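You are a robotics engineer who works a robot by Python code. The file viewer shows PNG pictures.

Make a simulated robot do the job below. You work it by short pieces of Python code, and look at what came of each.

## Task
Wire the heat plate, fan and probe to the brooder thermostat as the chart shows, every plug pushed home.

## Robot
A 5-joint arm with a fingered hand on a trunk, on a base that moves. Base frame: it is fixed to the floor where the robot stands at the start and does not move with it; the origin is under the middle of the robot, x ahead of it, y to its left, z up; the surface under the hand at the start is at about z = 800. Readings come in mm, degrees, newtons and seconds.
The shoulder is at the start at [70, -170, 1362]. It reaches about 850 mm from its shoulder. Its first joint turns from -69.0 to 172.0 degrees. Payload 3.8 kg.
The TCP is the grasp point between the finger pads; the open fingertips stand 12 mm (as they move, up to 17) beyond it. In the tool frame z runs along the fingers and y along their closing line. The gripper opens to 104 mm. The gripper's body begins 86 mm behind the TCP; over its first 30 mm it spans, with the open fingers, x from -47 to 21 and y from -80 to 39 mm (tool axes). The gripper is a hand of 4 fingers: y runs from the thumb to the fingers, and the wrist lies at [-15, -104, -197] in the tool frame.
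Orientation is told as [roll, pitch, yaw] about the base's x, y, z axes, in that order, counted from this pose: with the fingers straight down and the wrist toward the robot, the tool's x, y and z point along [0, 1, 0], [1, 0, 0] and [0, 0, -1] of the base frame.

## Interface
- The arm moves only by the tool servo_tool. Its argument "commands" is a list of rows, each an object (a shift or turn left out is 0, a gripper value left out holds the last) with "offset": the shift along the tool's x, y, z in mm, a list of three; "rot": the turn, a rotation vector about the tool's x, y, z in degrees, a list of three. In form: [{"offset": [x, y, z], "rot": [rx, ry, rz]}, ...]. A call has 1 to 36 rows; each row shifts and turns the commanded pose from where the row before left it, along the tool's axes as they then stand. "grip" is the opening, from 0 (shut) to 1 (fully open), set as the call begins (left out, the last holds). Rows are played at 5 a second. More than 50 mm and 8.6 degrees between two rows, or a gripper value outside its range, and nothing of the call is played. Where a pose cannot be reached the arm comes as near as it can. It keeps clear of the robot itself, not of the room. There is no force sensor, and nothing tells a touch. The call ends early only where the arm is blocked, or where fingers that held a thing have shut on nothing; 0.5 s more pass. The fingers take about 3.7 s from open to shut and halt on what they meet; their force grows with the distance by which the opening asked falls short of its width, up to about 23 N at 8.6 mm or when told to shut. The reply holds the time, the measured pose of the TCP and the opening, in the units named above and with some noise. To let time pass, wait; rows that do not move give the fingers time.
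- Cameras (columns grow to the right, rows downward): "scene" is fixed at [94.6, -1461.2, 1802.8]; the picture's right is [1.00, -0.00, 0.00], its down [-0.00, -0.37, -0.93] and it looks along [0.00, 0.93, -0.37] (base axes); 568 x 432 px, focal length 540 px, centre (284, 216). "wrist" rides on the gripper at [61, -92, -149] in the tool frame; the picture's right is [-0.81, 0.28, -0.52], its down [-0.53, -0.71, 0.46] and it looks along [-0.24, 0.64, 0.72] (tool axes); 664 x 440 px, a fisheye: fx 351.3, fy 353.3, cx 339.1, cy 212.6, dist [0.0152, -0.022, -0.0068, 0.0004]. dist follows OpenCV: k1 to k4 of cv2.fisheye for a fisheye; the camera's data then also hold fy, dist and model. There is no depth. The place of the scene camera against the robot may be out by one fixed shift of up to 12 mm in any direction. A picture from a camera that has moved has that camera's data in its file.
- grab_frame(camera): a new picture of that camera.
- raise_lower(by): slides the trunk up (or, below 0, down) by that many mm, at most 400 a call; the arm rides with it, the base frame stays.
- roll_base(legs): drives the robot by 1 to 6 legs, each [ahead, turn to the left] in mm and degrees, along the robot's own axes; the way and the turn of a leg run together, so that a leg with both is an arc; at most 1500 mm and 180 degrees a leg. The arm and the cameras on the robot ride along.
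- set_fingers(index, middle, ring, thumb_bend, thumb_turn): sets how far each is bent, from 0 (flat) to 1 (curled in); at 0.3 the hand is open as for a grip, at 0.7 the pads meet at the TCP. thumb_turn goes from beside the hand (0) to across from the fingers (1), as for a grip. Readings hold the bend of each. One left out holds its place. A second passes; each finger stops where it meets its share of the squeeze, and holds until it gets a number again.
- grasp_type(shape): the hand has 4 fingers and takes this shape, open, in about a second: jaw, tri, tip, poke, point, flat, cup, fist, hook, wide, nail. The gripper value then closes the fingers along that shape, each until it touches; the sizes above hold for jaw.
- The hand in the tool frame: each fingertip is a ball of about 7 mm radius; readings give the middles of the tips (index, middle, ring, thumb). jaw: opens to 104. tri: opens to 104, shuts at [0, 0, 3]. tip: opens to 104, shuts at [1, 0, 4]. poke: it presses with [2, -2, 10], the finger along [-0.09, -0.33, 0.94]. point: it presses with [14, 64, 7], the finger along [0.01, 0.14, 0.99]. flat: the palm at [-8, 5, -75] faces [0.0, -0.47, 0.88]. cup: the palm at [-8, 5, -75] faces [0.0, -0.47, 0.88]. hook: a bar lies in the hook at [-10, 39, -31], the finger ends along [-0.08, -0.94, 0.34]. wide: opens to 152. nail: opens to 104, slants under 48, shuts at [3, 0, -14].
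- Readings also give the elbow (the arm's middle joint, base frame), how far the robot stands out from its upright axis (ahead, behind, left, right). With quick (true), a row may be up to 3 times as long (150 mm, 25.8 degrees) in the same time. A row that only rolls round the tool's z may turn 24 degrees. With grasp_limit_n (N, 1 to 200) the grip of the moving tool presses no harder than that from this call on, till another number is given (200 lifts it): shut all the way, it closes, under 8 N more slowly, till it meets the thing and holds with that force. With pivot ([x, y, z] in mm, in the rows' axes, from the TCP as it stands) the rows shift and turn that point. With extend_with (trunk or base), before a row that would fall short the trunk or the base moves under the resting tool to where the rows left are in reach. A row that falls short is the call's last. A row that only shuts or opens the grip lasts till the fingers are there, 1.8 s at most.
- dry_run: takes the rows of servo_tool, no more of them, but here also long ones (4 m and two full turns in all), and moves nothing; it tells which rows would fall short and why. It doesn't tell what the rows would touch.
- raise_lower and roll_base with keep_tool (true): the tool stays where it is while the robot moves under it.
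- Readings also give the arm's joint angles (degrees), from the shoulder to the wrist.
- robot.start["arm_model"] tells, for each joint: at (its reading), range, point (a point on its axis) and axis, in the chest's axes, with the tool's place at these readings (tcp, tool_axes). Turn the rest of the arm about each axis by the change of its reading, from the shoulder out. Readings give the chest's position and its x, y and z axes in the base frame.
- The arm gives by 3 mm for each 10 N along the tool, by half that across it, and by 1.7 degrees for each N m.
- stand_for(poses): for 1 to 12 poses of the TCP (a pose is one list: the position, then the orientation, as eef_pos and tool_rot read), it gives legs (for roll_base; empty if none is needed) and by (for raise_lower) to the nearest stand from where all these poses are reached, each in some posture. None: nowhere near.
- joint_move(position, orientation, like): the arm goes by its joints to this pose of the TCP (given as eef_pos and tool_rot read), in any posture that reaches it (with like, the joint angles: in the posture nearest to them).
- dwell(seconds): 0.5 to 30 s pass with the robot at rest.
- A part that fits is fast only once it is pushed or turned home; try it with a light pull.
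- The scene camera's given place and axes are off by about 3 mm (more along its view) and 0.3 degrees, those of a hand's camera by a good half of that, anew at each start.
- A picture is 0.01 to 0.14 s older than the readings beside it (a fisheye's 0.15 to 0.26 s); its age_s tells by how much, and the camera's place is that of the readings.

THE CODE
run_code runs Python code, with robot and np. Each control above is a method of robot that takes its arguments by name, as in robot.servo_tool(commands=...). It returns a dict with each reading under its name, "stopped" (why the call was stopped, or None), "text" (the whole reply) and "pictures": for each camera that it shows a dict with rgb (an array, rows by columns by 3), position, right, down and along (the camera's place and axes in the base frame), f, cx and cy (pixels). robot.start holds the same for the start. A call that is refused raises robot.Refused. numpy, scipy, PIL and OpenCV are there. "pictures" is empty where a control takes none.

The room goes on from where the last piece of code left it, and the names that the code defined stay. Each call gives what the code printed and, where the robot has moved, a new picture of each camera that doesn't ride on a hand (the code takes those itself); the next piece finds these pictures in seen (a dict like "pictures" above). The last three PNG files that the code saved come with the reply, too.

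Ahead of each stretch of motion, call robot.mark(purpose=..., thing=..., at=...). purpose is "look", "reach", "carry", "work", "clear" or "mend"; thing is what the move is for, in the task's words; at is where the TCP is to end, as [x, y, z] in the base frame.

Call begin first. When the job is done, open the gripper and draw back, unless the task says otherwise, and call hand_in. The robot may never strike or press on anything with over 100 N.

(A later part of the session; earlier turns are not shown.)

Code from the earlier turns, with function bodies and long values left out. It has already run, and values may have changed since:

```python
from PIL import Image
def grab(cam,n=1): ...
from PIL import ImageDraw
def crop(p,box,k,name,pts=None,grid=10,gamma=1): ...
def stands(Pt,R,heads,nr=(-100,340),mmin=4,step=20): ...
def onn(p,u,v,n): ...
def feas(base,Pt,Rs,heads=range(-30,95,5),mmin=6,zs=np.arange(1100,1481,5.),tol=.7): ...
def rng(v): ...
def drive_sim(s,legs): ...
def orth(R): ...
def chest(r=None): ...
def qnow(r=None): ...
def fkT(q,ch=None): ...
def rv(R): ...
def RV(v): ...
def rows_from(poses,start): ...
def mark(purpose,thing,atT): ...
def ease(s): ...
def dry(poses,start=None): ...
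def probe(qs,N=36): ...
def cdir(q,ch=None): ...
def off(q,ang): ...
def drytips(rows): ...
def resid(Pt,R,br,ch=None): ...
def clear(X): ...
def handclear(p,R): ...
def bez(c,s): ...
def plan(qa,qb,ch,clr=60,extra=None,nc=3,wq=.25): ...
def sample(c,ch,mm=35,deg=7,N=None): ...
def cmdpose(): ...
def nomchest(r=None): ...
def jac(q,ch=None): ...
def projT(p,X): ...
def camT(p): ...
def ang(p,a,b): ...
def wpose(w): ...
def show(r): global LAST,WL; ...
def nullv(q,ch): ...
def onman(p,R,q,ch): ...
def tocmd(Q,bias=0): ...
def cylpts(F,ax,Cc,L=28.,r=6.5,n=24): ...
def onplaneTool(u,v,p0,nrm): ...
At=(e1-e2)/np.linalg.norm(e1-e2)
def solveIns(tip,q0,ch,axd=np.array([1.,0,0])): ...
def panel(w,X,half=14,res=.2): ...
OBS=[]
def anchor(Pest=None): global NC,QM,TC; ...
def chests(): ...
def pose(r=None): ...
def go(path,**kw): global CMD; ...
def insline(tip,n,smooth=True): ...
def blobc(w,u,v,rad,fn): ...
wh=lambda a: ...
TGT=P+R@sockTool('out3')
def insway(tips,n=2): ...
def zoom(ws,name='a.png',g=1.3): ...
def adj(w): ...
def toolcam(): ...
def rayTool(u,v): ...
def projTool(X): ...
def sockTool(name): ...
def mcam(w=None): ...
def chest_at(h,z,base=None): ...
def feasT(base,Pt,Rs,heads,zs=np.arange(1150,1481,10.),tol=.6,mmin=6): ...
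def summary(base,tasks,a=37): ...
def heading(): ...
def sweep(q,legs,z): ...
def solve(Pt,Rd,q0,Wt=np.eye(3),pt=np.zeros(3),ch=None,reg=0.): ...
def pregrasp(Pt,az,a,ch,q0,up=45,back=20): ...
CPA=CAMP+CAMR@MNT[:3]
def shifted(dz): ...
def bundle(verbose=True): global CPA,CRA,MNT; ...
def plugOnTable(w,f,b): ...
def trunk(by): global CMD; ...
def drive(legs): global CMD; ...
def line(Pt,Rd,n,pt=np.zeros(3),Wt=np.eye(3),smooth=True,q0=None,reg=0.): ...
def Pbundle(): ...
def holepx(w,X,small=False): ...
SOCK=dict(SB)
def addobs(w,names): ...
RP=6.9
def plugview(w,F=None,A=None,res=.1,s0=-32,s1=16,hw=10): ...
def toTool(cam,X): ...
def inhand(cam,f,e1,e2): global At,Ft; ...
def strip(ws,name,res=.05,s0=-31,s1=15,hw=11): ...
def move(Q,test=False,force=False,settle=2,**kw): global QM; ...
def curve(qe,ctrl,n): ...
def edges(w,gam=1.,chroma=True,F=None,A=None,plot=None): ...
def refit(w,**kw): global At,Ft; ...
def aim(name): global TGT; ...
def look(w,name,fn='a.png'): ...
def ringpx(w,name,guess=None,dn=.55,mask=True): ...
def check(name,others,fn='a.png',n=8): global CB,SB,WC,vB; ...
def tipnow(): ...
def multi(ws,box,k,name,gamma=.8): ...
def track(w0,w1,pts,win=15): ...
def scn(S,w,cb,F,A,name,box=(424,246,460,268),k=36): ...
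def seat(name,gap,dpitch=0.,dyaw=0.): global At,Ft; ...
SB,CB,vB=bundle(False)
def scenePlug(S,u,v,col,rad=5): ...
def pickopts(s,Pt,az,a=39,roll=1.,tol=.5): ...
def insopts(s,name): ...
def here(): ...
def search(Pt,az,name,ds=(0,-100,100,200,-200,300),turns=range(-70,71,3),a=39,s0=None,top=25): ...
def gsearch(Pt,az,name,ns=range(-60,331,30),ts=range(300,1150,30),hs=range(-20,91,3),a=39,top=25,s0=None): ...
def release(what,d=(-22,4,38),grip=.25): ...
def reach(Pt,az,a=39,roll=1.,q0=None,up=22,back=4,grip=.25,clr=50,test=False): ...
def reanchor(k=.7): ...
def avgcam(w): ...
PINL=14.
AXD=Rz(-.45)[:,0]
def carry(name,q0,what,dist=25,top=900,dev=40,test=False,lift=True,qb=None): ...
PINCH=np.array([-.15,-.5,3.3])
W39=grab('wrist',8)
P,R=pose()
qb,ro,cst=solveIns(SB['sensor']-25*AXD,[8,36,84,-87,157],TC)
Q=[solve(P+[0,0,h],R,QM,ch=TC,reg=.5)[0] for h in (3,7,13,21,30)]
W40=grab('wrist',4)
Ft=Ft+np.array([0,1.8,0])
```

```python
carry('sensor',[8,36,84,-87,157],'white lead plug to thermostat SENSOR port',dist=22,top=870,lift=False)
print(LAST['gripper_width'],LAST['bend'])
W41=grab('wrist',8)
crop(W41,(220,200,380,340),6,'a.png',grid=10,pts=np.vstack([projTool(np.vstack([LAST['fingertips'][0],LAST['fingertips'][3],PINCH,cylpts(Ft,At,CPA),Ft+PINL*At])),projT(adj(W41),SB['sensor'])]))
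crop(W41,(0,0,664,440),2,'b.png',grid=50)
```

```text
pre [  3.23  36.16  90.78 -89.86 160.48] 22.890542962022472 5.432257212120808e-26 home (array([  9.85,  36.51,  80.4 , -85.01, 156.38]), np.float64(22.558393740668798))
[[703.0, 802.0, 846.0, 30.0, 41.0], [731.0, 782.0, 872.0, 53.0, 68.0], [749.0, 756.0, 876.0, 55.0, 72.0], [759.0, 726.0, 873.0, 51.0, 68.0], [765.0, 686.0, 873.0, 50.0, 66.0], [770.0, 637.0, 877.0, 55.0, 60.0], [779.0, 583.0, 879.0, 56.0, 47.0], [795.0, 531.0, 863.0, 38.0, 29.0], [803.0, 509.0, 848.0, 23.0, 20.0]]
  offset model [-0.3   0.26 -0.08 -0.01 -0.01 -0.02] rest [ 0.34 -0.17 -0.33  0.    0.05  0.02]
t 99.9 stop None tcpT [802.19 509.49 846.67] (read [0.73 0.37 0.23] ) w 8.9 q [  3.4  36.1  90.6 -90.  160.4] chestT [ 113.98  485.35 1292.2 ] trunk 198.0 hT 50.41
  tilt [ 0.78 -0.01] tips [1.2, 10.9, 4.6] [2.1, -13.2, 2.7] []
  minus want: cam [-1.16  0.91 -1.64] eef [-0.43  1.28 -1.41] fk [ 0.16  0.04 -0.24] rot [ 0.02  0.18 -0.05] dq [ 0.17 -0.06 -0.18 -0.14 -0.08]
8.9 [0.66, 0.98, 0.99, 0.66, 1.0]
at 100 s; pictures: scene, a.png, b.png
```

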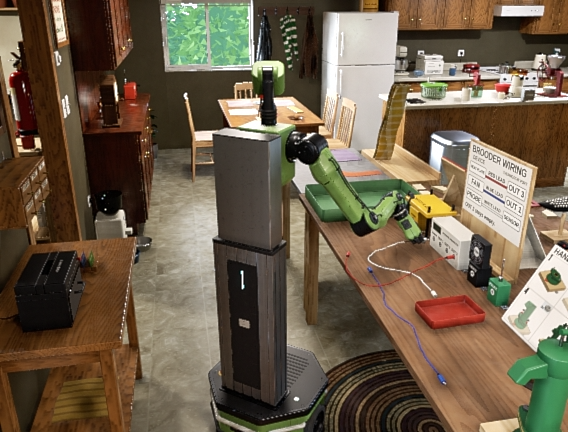

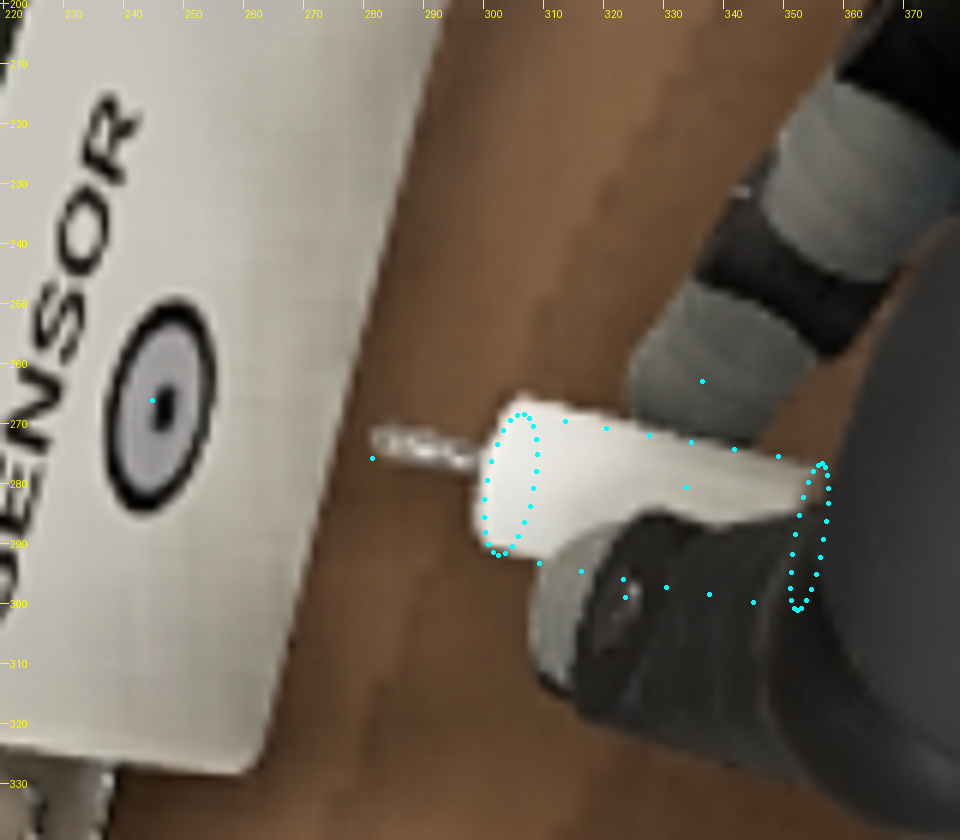

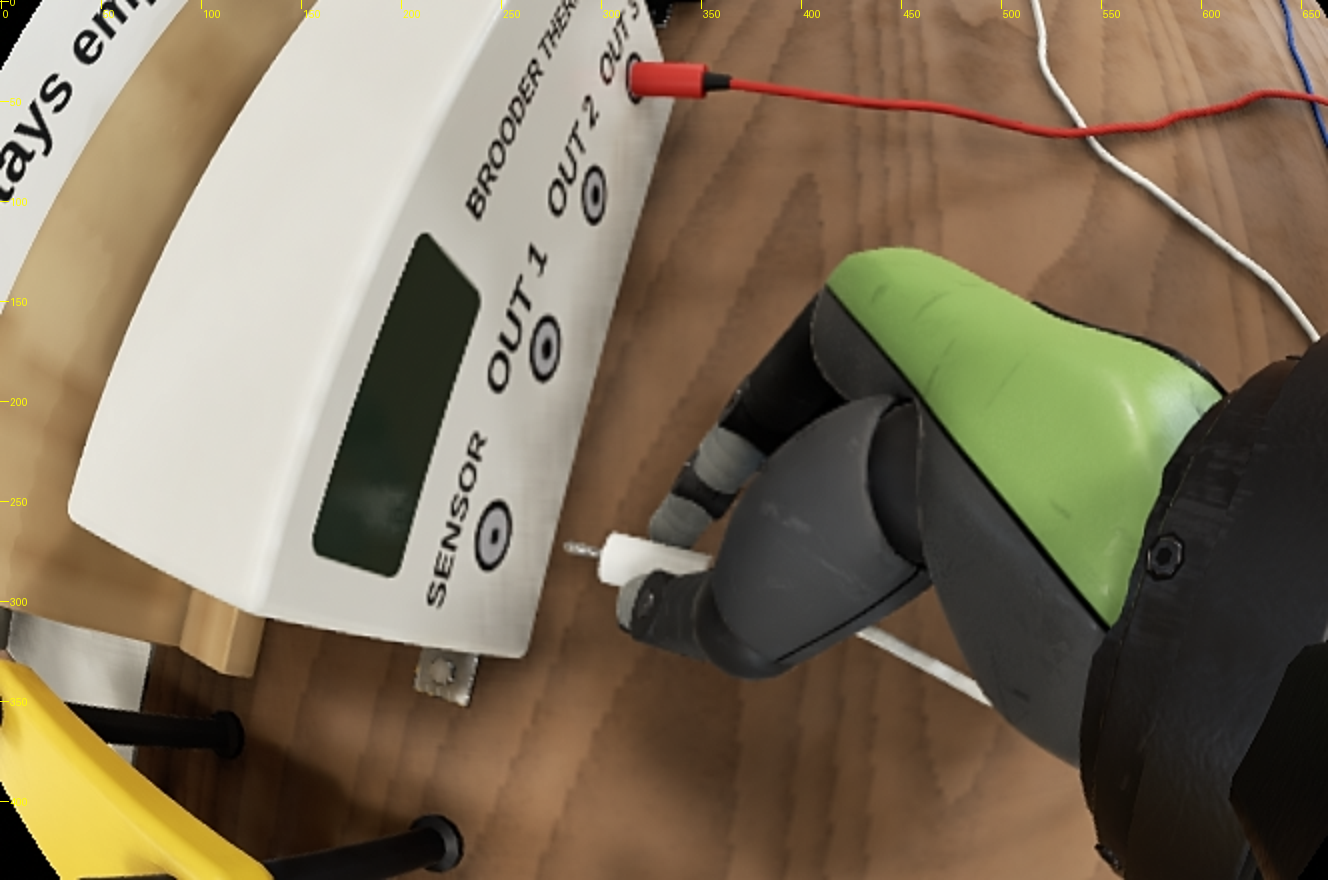

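```python
addobs(W41,['sensor','out1','out2']);SB,CB,vB=bundle(False)
F40,A40=Ft.copy(),At.copy()
refit(W41,chroma=False);refit(W41,chroma=False);print(Ft,At)
aim('sensor')
strip([W39,W40,W41],'a.png')
```

```text
{'sensor': [247.0, 267.7], 'out1': [273.0, 174.0], 'out2': [297.4, 97.1]}
cost 71.5 z 843.48 slope deg 0.43 mount [-1.09  0.63  1.64 -0.14  0.02  0.02] last cam shift [ 1.13 -0.5   0.06] [0.33 0.3  0.31]
vc -0.86 r 6.76 rear top-front top 1.52 | s0 0.85 slope 3.9 angle 19.2 model 19.3 apex 0.83 rms 0.11
vc 0.07 r 6.98 rear top-front top 0.01 | s0 0.07 slope 0.4 angle 18.5 model 19.5 apex -0.05 rms 0.11
[11.73 -0.64 16.67] [0.79 0.05 0.61]
socket minus tip [21.1   1.78  1.53] axis [-0.17 -3.94  0.35]
at 100 s; pictures: a.png
```

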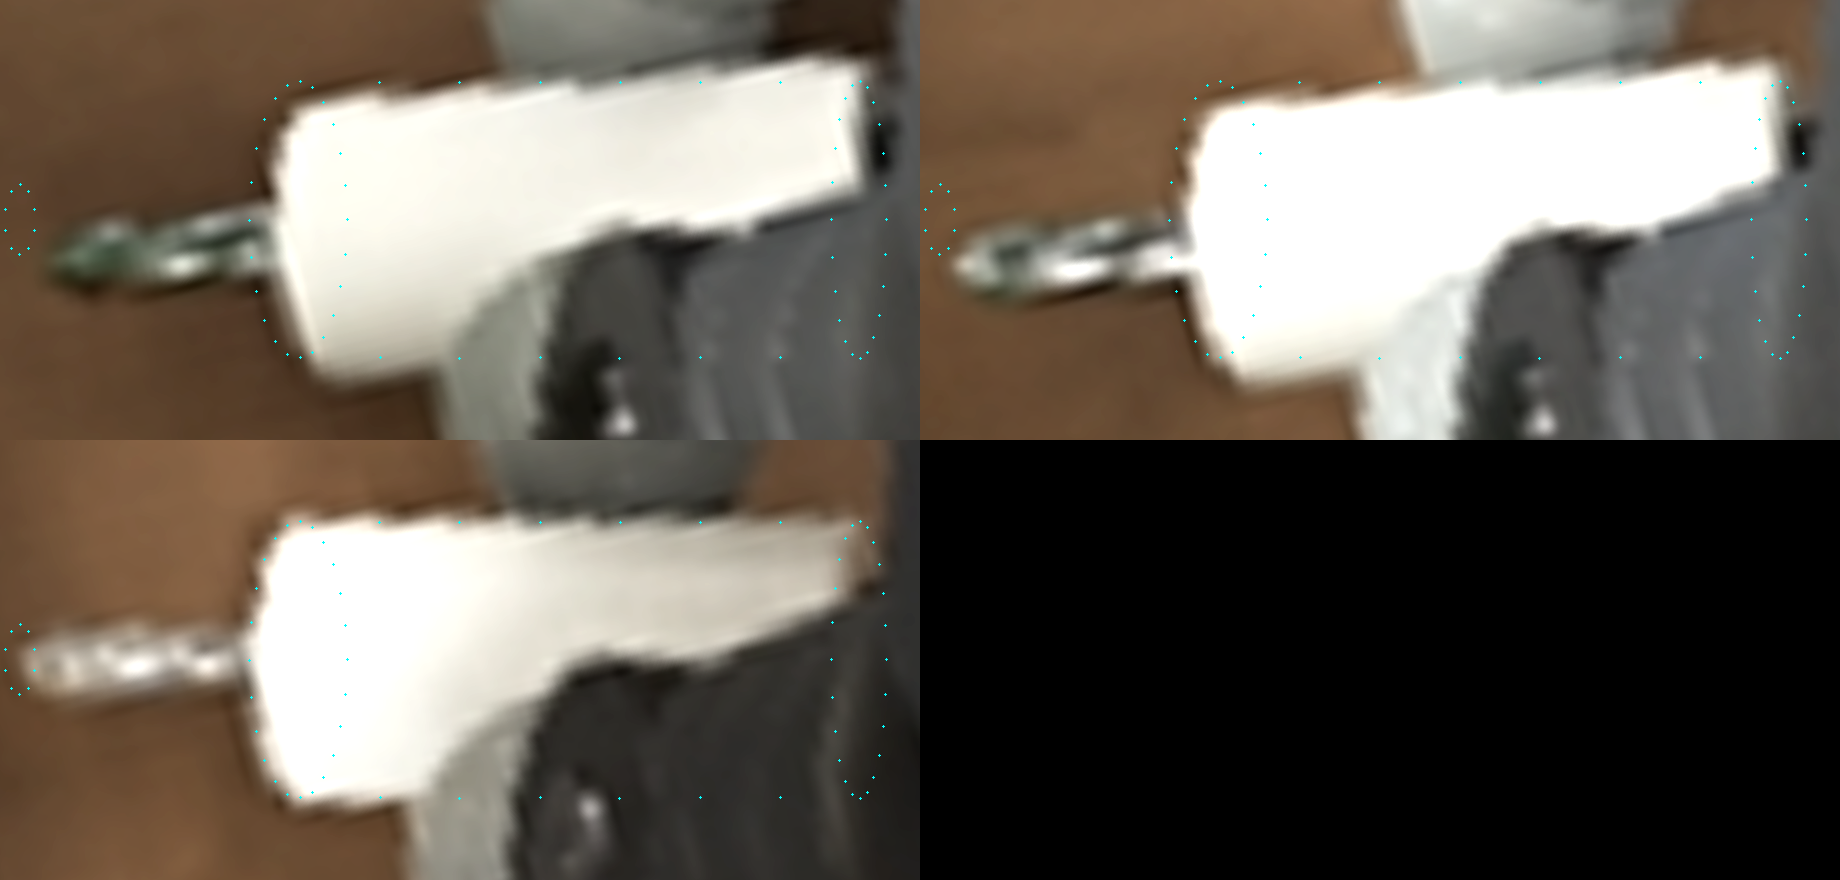

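```python
def pitch(dp,ray=0.,arm=17.):
    """turn the model plug about the pinch, tip toward the camera; shift it along the view ray"""
    global Ft,At
    G=Ft-arm*At;r=(Ft-CPA)/np.linalg.norm(Ft-CPA);up=-(r-At*(r@At));up/=np.linalg.norm(up)
    At=At+np.tan(np.radians(dp))*up;At/=np.linalg.norm(At);F=G+arm*At;Ft=CPA+r*((F-CPA)@r+ray)
pitch(3,1.0);print(Ft,At)
aim('sensor')
mark('work','push white plug into SENSOR port',TGT-17*AXD+[0,0,4])
move(insway([(TGT-12*AXD,2),(TGT-1.5*AXD,3)]))
def check(name,others,fn='a.png',n=8,chroma=True,box=(262,246,362,312)):
    global SB,CB,vB,WC
    WC=grab('wrist',n);edges(WC,chroma=chroma);addobs(WC,others);g=projT(adj(WC),SOCK[name]+[.42,0,0])
    if others: g=g+OBS[-1][1][others[0]]-projT(adj(WC),SOCK[others[0]])
    OBS[-1][1][name]=ringpx(WC,name,g)[0];SB,CB,vB=bundle(False)
    st=sockTool(name);d=st-Ft-PINL*At;b=plugview(WC)[3];print('socket minus tip',wpose(WC)[1]@d,'along b',(d@b).round(2))
    crop(WC,box,12,fn,pts=[OBS[-1][1][name]],grid=5);return WC
W42=check('sensor',['out1','out2'],chroma=False)
strip([W41,W42],'b.png',s1=20)
```

```text
[11.69 -0.57 16.8 ] [0.82 0.03 0.57]
socket minus tip [21.07  1.72  0.94] axis [-0.24 -3.64  3.33]
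  offset model [-0.99  7.32 -4.16 -0.27 -0.24 -0.1 ] rest [ 0.02 -0.01 -0.02  0.    0.    0.  ]
t 101.4 stop None tcpT [823.03 508.66 850.8 ] (read [ 0.18 -0.34 -0.5 ] ) w 9.5 q [  8.4  36.3  84.8 -90.6 151.2] chestT [ 114.    485.44 1292.2 ] trunk 198.0 hT 50.4
  tilt [ 0.78 -0.01] tips [1.2, 10.9, 4.6] [1.6, -13.0, 2.5] []
  minus want: cam [-0.35 -0.09 -0.86] eef [-0.18 -0.43 -1.36] fk [ 0.38  0.13 -0.34] rot [ 0.07 -0.12 -0.07] dq [-0.09  0.01 -0.02  0.3   0.11]
vc -0.11 r 7.01 rear top-front top -0.65 | s0 -0.24 slope -1.4 angle 17.9 model 16.5 apex -0.08 rms 0.08
{'out1': [309.1, 180.5], 'out2': [336.6, 107.0]}
cost 74.6 z 843.52 slope deg 0.47 mount [-1.05  0.4   1.74 -0.18  0.02  0.03] last cam shift [-0.22 -0.59 -0.59] [0.31 0.27 0.31]
socket minus tip [ 2.14  0.97 -0.34] along b 1.04
at 102 s; pictures: scene, a.png
```

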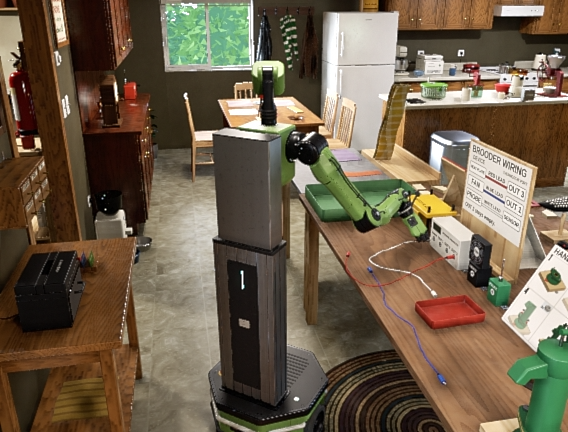

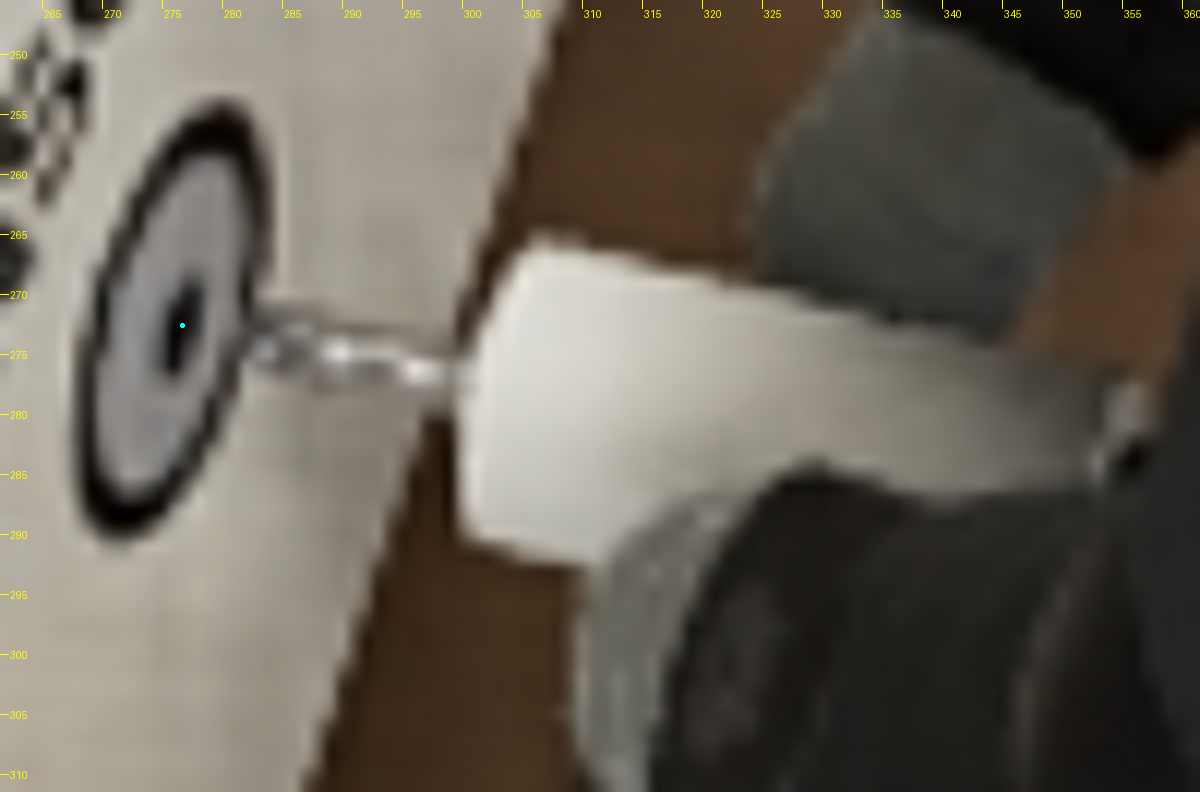

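```python
im,s,v,b=plugview(W42,res=.03,s0=-12,s1=24,hw=12)
I=Image.fromarray(im);d=ImageDraw.Draw(I);d.line([0,400,1200,400],fill=(0,255,255))
for x in (0,14): d.line([(24-x)/.03,380,(24-x)/.03,420],fill=(255,255,0))
I.save('a.png');print(b, pose()[1]@b)
```

```text
[-0.25 -0.88  0.41] [ 0.01  0.98 -0.18]
at 102 s; pictures: a.png
```

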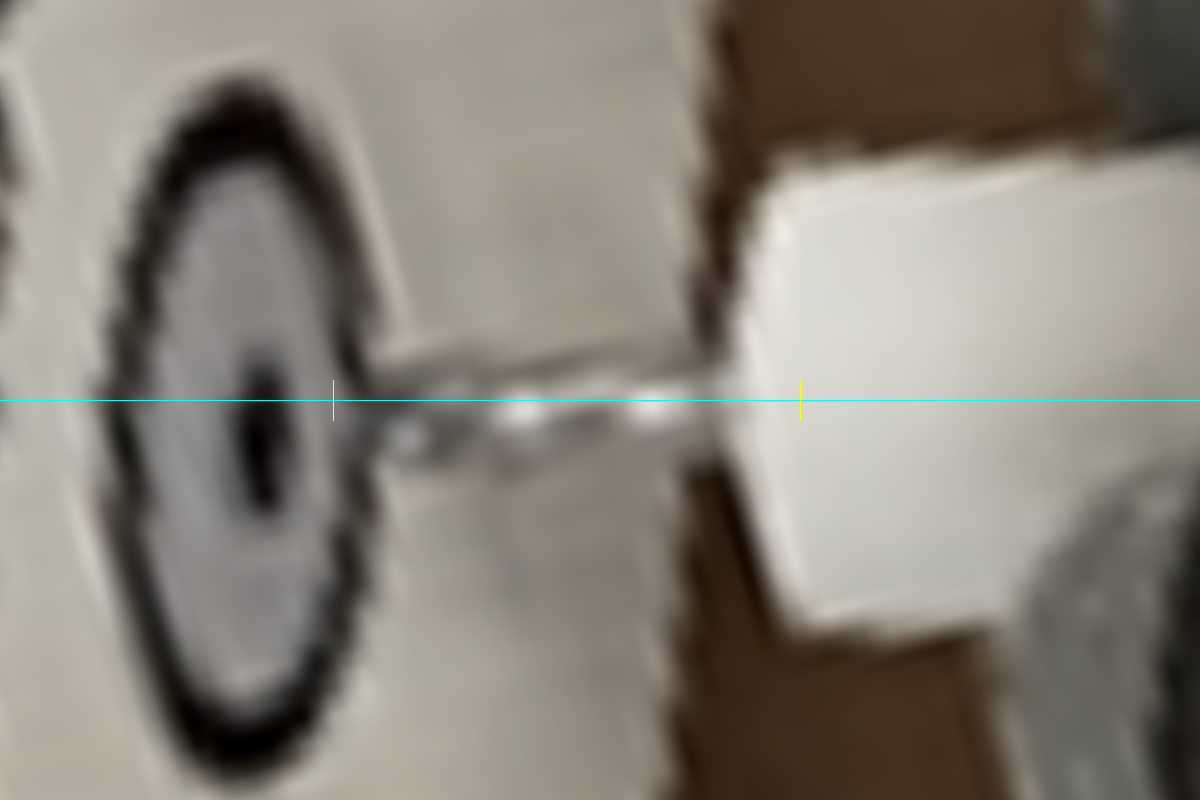

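```python
refit(W42,chroma=False);aim('sensor')
move(insway([(TGT+.5*AXD,1),(TGT+4.5*AXD,2)]))
def zoomv(w,fn='a.png',s1=22):
    im,s,v,b=plugview(w,res=.04,s0=-31,s1=s1,hw=13)
    I=Image.fromarray(im);d=ImageDraw.Draw(I)
    for x in range(0,I.width,12): d.line([x,325,x+2,325],fill=(0,255,255))
    for x in (0,PINL,-28): d.line([(s1-x)/.04,315,(s1-x)/.04,335],fill=(255,255,0))
    I.save(fn)
W43=check('sensor',['out1','out2'],chroma=False);zoomv(W43)
```

```text
vc -0.24 r 7.05 rear top-front top -0.50 | s0 -0.33 slope -1.5 angle 18.7 model 16.5 apex -0.08 rms 0.09
socket minus tip [ 2.22  0.74 -0.3 ] axis [-0.01  1.33 -0.13]
  offset model [ 0.06  8.59 -4.41 -0.33 -0.24 -0.12] rest [ 0.02 -0.01 -0.02  0.    0.    0.  ]
t 102.9 stop None tcpT [829.33 510.77 849.93] (read [ 1.08 -1.16  1.57] ) w 9.9 q [ 10.   36.   82.7 -90.3 151.8] chestT [ 113.86  485.27 1292.2 ] trunk 198.0 hT 50.4
  tilt [ 0.79 -0.01] tips [1.2, 10.9, 4.6] [1.6, -13.0, 2.5] []
  minus want: cam [-0.67  0.6  -1.23] eef [ 0.41 -0.55  0.34] fk [ 0.02  0.11 -0.26] rot [-0.12  0.15  0.04] dq [ 0.14 -0.05 -0.16 -0.09 -0.17]
vc 0.04 r 7.00 rear top-front top 0.29 | s0 -1.27 slope 1.1 angle 19.1 model 16.5 apex -0.97 rms 0.07
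{'out1': [316.6, 179.5], 'out2': [341.1, 104.8]}
cost 76.8 z 843.61 slope deg 0.47 mount [-1.05  0.29  1.67 -0.19  0.02  0.04] last cam shift [-0.33 -1.03 -0.05] [0.29 0.26 0.3 ]
socket minus tip [-3.99 -0.22  0.11] along b -0.26
at 103 s; pictures: scene, a.png
```

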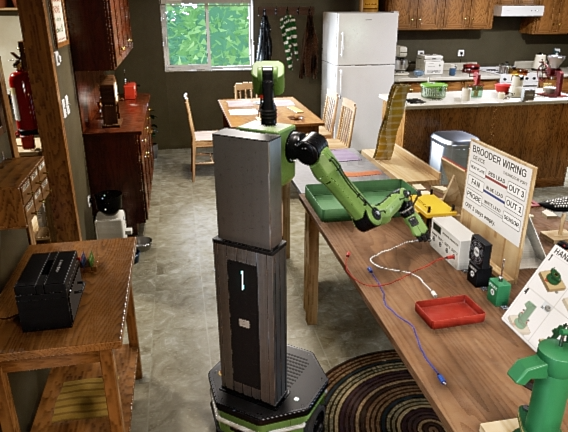

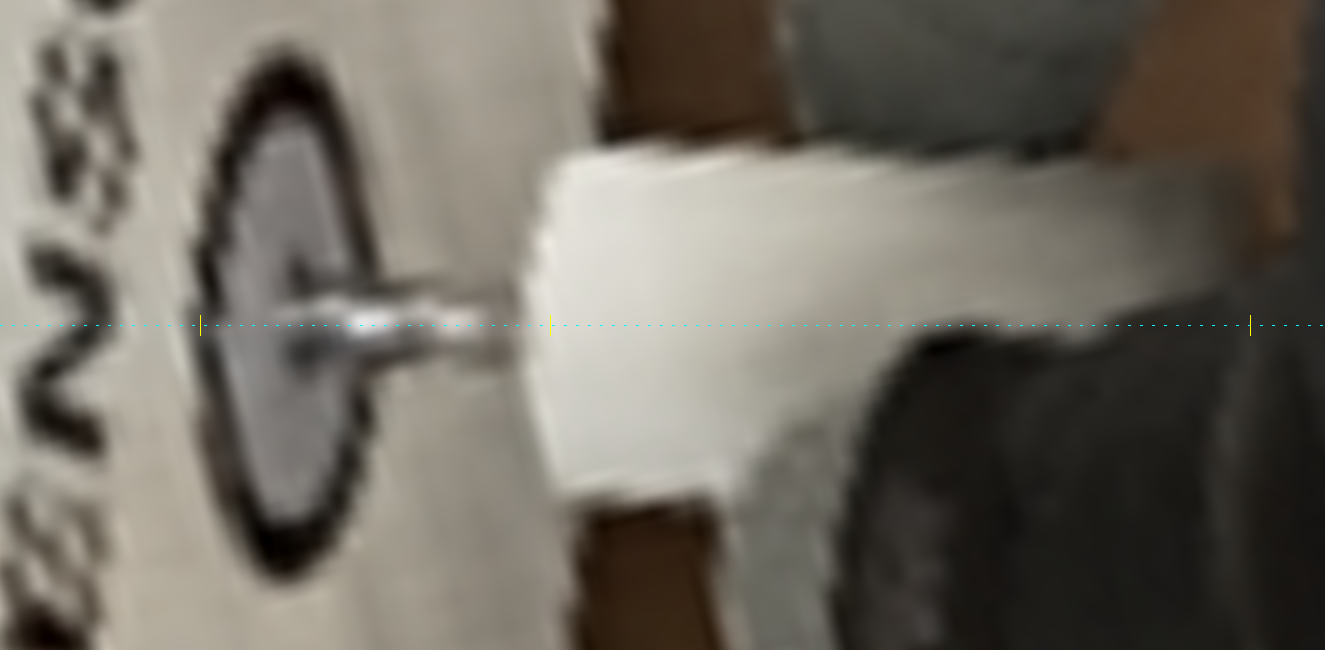

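```python
def cmpv(ws,fn='a.png',s0=-31,s1=20,hw=9,res=.04,gain=1.):
    ims=[]
    for w in ws:
        im,s,v,b=plugview(w,res=res,s0=s0,s1=s1,hw=hw);I=Image.fromarray(np.clip(im*gain,0,255).astype(np.uint8));d=ImageDraw.Draw(I);y=hw/res
        for x in range(0,I.width,12):
            for yy in (y,y-RP/res,y+RP/res): d.line([x,yy,x+1,yy],fill=(0,255,255))
        for x in (0,PINL,-28): d.line([(s1-x)/res,y-10,(s1-x)/res,y+10],fill=(255,255,0))
        ims.append(np.array(I))
    Image.fromarray(np.vstack(ims)).save(fn)
W43b=grab('wrist',16)
cmpv([W42,W43b])
cmpv([W42,W43b],'b.png',s0=-2,s1=22,hw=6,res=.025,gain=1.2)
```

```text
at 103 s; pictures: a.png, b.png
```

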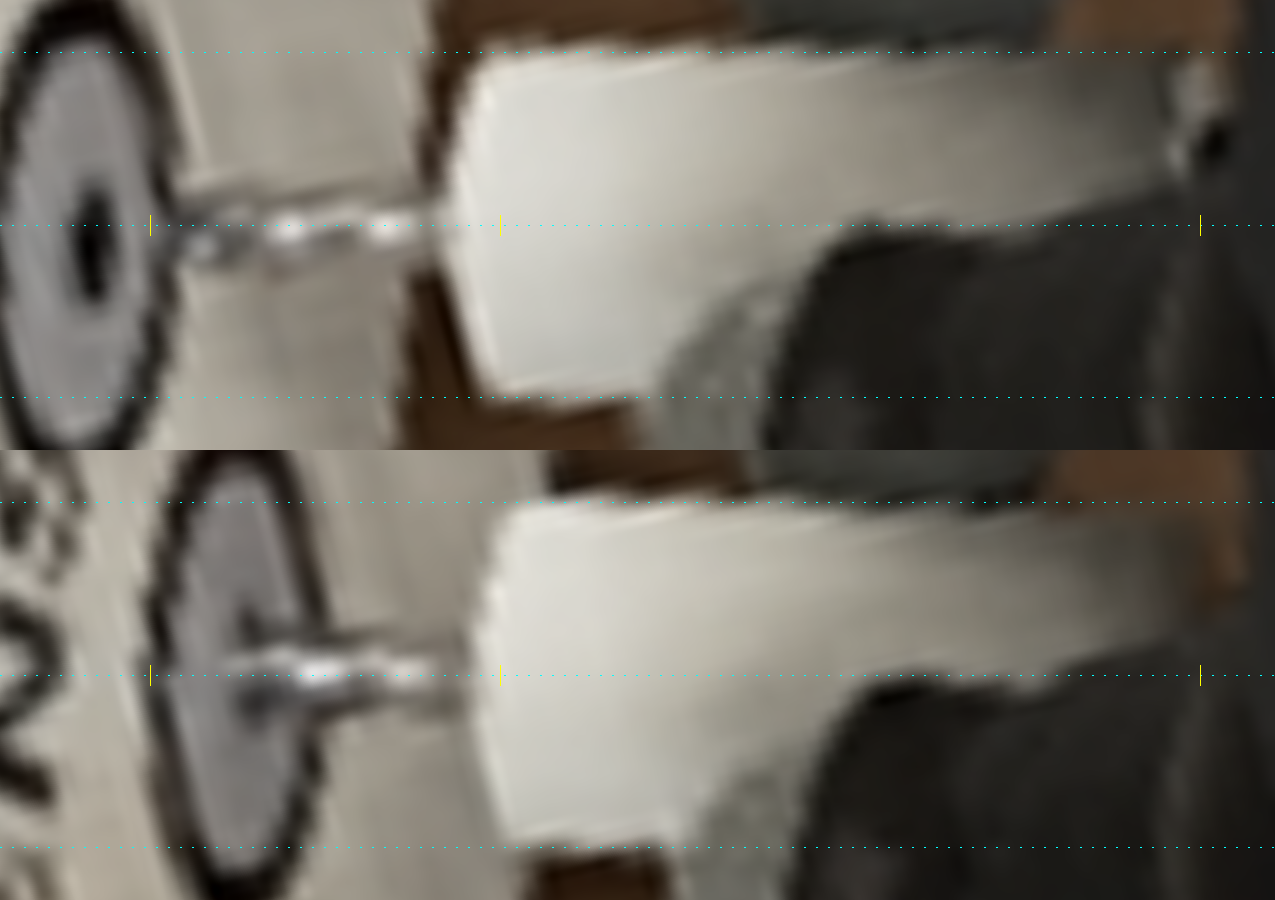

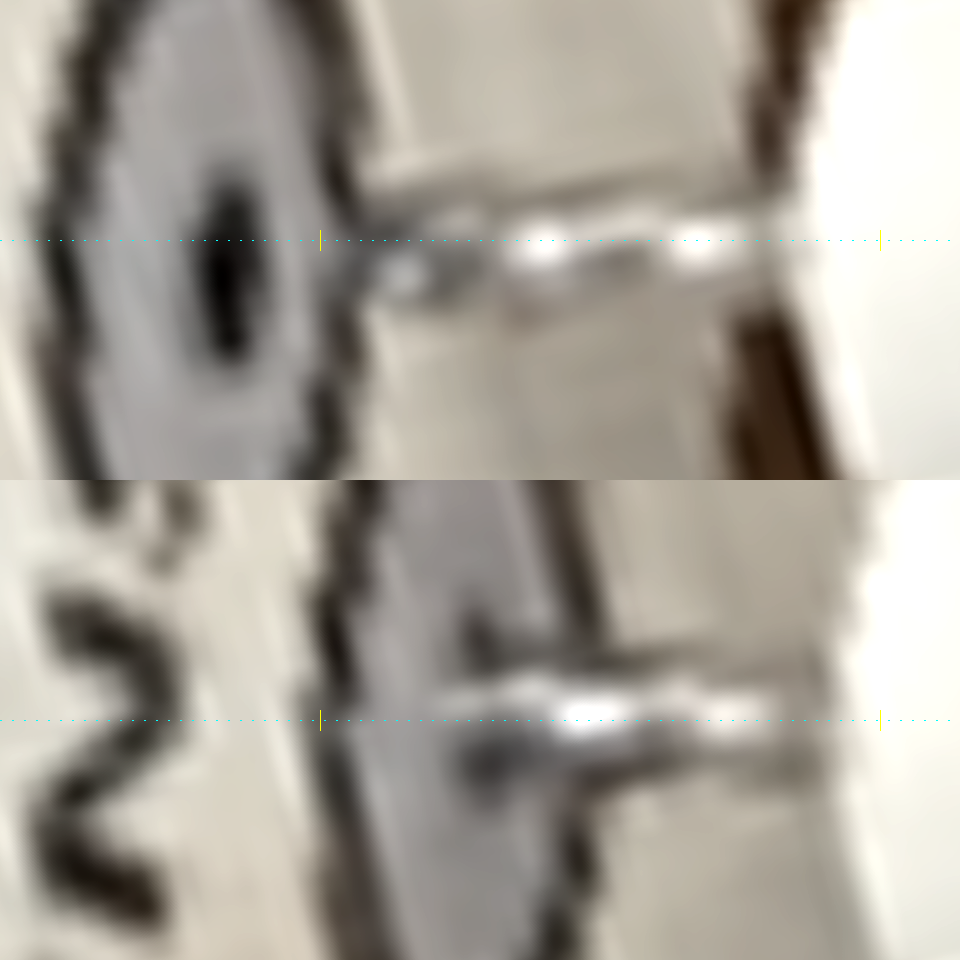

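```python
move(insway([(TGT+7.5*AXD+[0,0,-.5],2)]))
W44=check('sensor',['out1','out2'],chroma=False,n=16);cmpv([W42,W43b,W44],gain=1.15)
```

```text
offset model [ 0.31  8.77 -4.42 -0.34 -0.24 -0.12] rest [ 0.02 -0.01 -0.02  0.    0.    0.  ]
t 104.2 stop None tcpT [830.39 511.1  849.92] (read [1.66 0.03 0.78] ) w 8.2 q [ 10.4  36.   82.1 -89.9 151.6] chestT [ 113.57  485.33 1292.2 ] trunk 198.0 hT 50.41
  tilt [ 0.8  -0.03] tips [1.2, 10.9, 4.6] [0.6, -12.7, 4.1] []
  minus want: cam [-2.62  0.96 -0.74] eef [-0.96  0.98  0.04] fk [-0.41  0.72  0.4 ] rot [ 0.03  0.14 -0.05] dq [ 0.08 -0.05  0.08 -0.19 -0.12]
vc -0.16 r 7.07 rear top-front top 0.69 | s0 0.80 slope 15.2 angle 1.2 model 16.5 apex -1.01 rms 1.13
{'out1': [319.7, 180.0], 'out2': [344.0, 105.1]}
cost 79.8 z 843.75 slope deg 0.46 mount [-1.06  0.21  1.49 -0.19  0.02  0.03] last cam shift [ 0.56 -1.06  0.44] [0.28 0.26 0.3 ]
socket minus tip [-6.02 -0.38 -0.25] along b -0.38
at 104 s; pictures: scene, a.png
```

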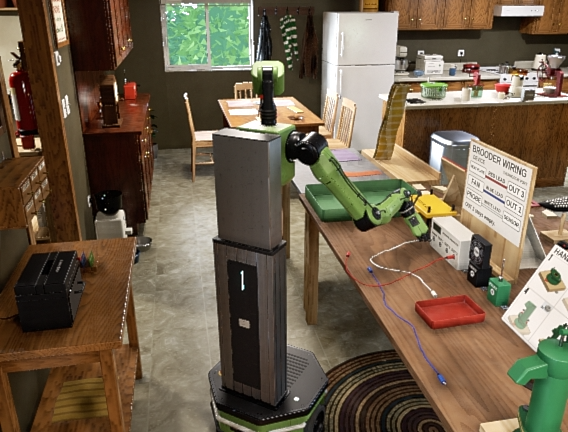

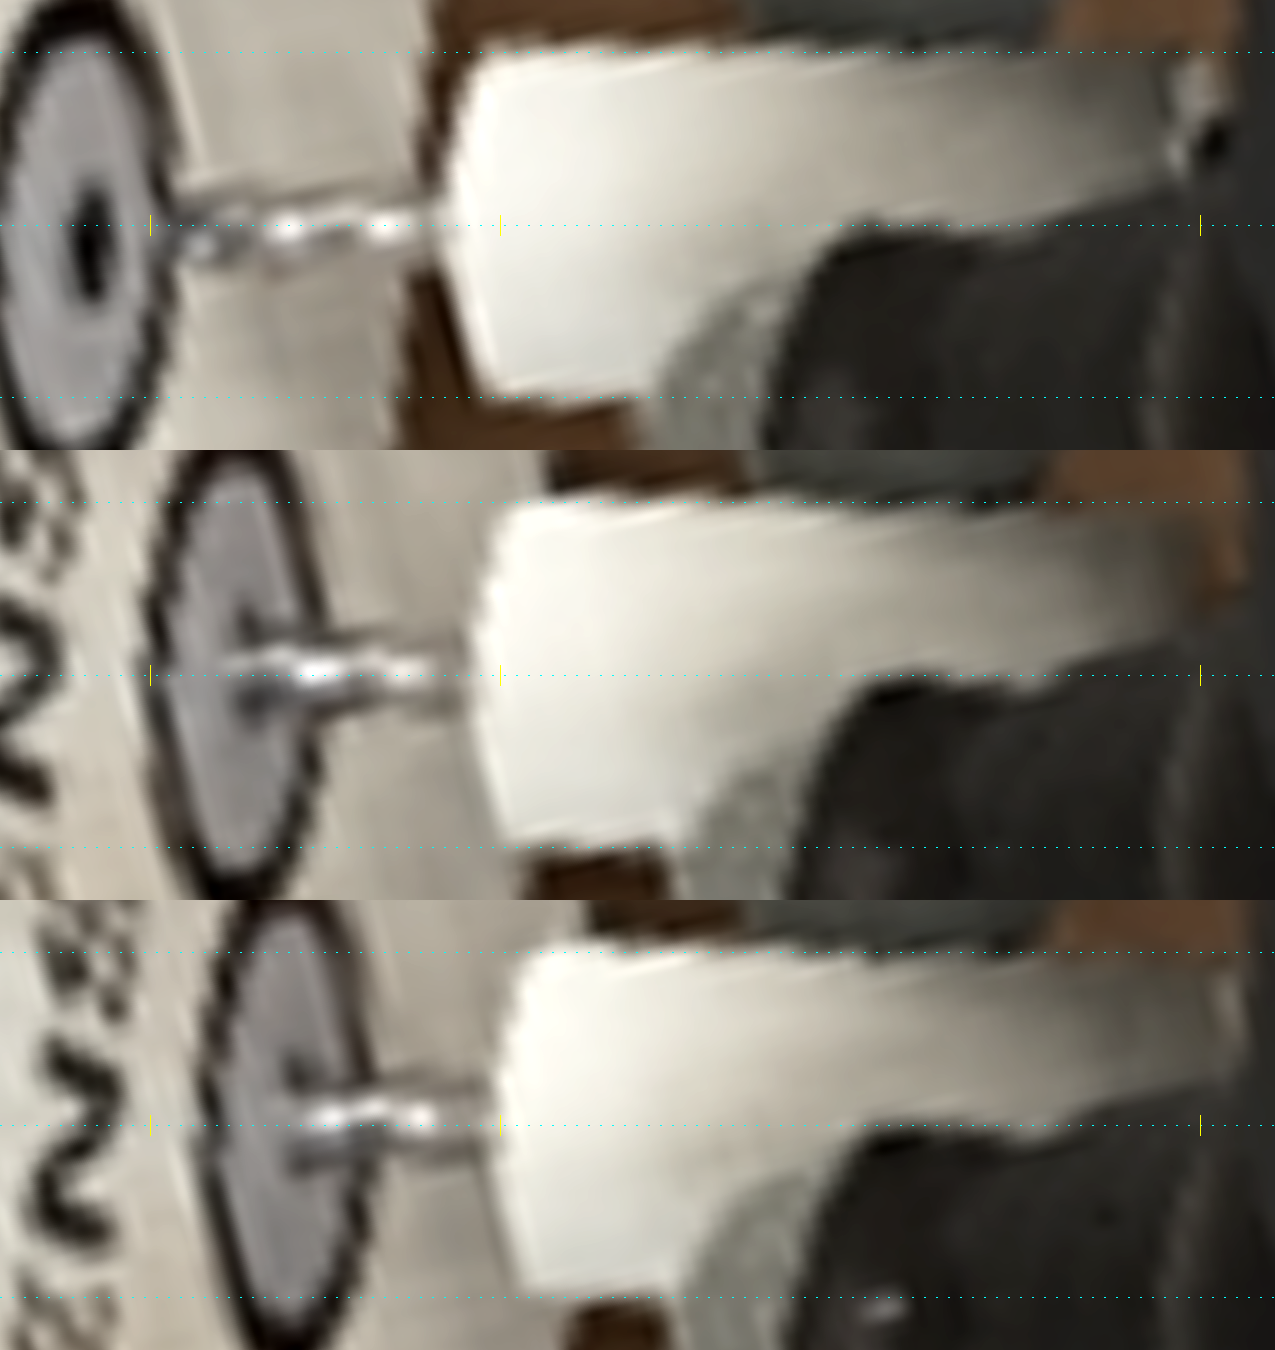

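```python
move(insway([(TGT+7.5*AXD+[0,0,-.5],1),(TGT+11.5*AXD+[0,-.8,-.3],3)]),grip=0,grasp_limit_n=13)
W45=check('sensor',['out1','out2'],chroma=False,n=16);cmpv([W42,W44,W45],gain=1.15)
```

```text
offset model [ 0.41  8.82 -4.46 -0.35 -0.24 -0.12] rest [ 0.02 -0.01 -0.02  0.    0.    0.  ]
t 105.5 stop None tcpT [834.58 509.58 849.87] (read [1.99 0.22 0.93] ) w 8.5 q [ 11.1  36.1  80.9 -89.3 151.2] chestT [ 114.04  486.15 1292.1 ] trunk 198.0 hT 50.4
  tilt [ 0.81 -0.04] tips [1.7, 9.3, 4.4] [0.3, -11.6, 1.2] []
  minus want: cam [-2.42  0.26 -0.99] eef [-0.43  0.48 -0.07] fk [0.34 0.82 0.27] rot [-0.01  0.18  0.03] dq [ 0.2  -0.06 -0.13 -0.06 -0.13]
vc 0.20 r 7.02 rear top-front top -0.01 | s0 -0.72 slope -0.9 angle 11.8 model 16.4 apex -1.25 rms 0.90
{'out1': [326.7, 181.7], 'out2': [350.0, 106.8]}
cost 81.4 z 843.78 slope deg 0.45 mount [-1.08  0.29  1.38 -0.17  0.02  0.02] last cam shift [0.64 0.07 0.61] [0.27 0.25 0.29]
socket minus tip [-10.38   0.06  -0.32] along b 0.05
at 106 s; pictures: scene, a.png
```

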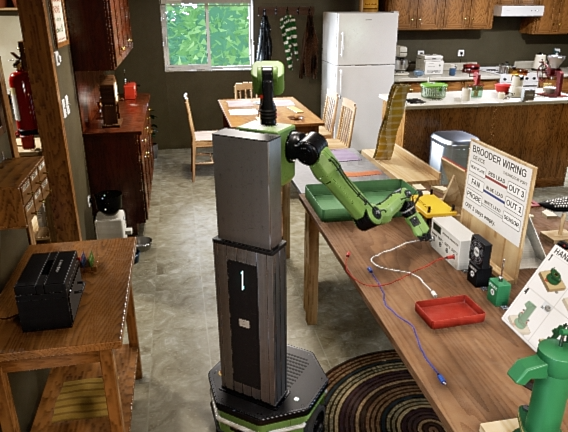

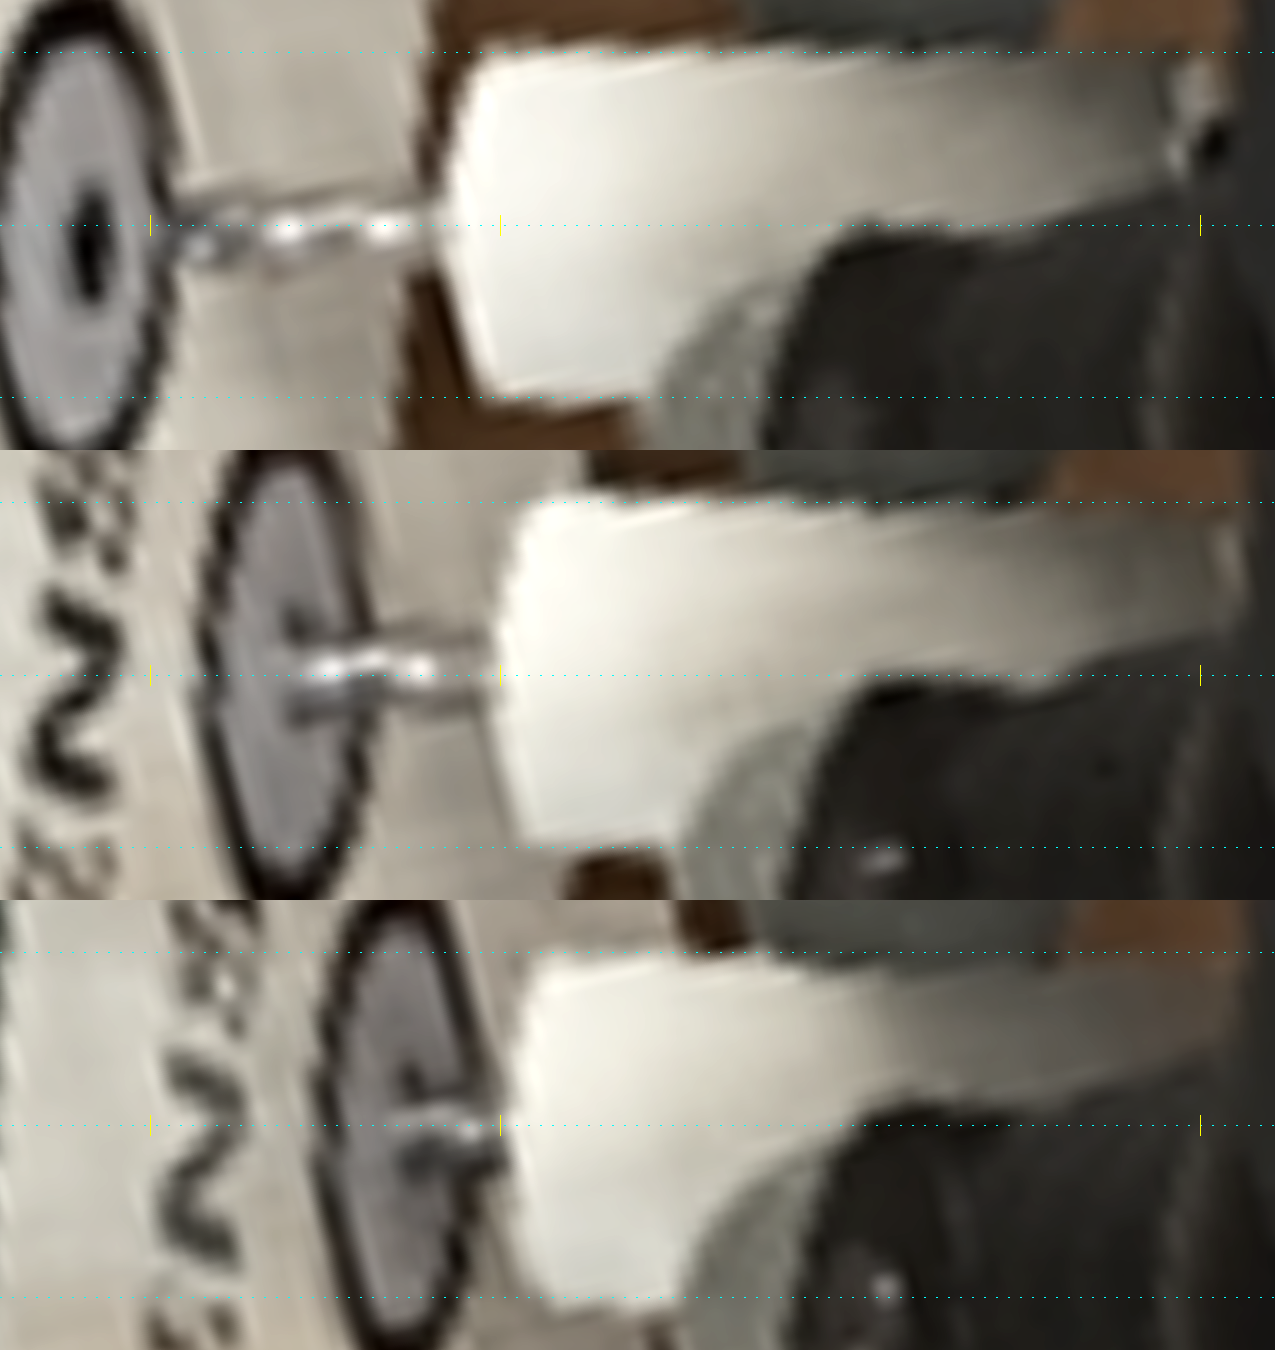

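```python
move(insway([(TGT+20.5*AXD+[0,-.9,-.3],5)]),grip=0,grasp_limit_n=17)
W46=check('sensor',['out1','out2'],chroma=False,n=16);cmpv([W45,W46],gain=1.15,hw=12)
```

```text
offset model [ 0.59  8.93 -4.5  -0.35 -0.24 -0.13] rest [ 0.02 -0.01 -0.02  0.    0.    0.  ]
t 107.4 stop None tcpT [844.26 507.18 855.78] (read [ 0.82  0.3  -0.38] ) w 5.9 q [ 12.4  36.5  79.3 -88.8 150.5] chestT [ 112.37  485.47 1291.8 ] trunk 198.0 hT 50.37
  tilt [ 0.89 -0.02] tips [2.2, 4.5, 2.6] [-0.3, -6.1, 1.3] []
  minus want: cam [-1.74 -1.96  4.92] eef [-0.92 -1.66  4.54] fk [ 0.2  -0.55  4.45] rot [-0.08 -0.2  -0.1 ] dq [ 0.04  0.26  0.65 -0.8   0.  ]
vc -0.96 r 6.60 rear top-front top 0.67 | s0 0.39 slope -2.5 angle 17.8 model 16.4 apex 0.55 rms 0.55
{'out1': [339.3, 189.8], 'out2': [360.8, 114.6]}
cost 961.7 z 844.37 slope deg 0.4 mount [-0.87 -0.37  2.12 -0.16 -0.04 -0.  ] last cam shift [  2.2   -7.63 -11.33] [0.25 0.23 0.27]
socket minus tip [-21.23   9.96   6.27] along b 8.54
at 107 s; pictures: scene, a.png
```

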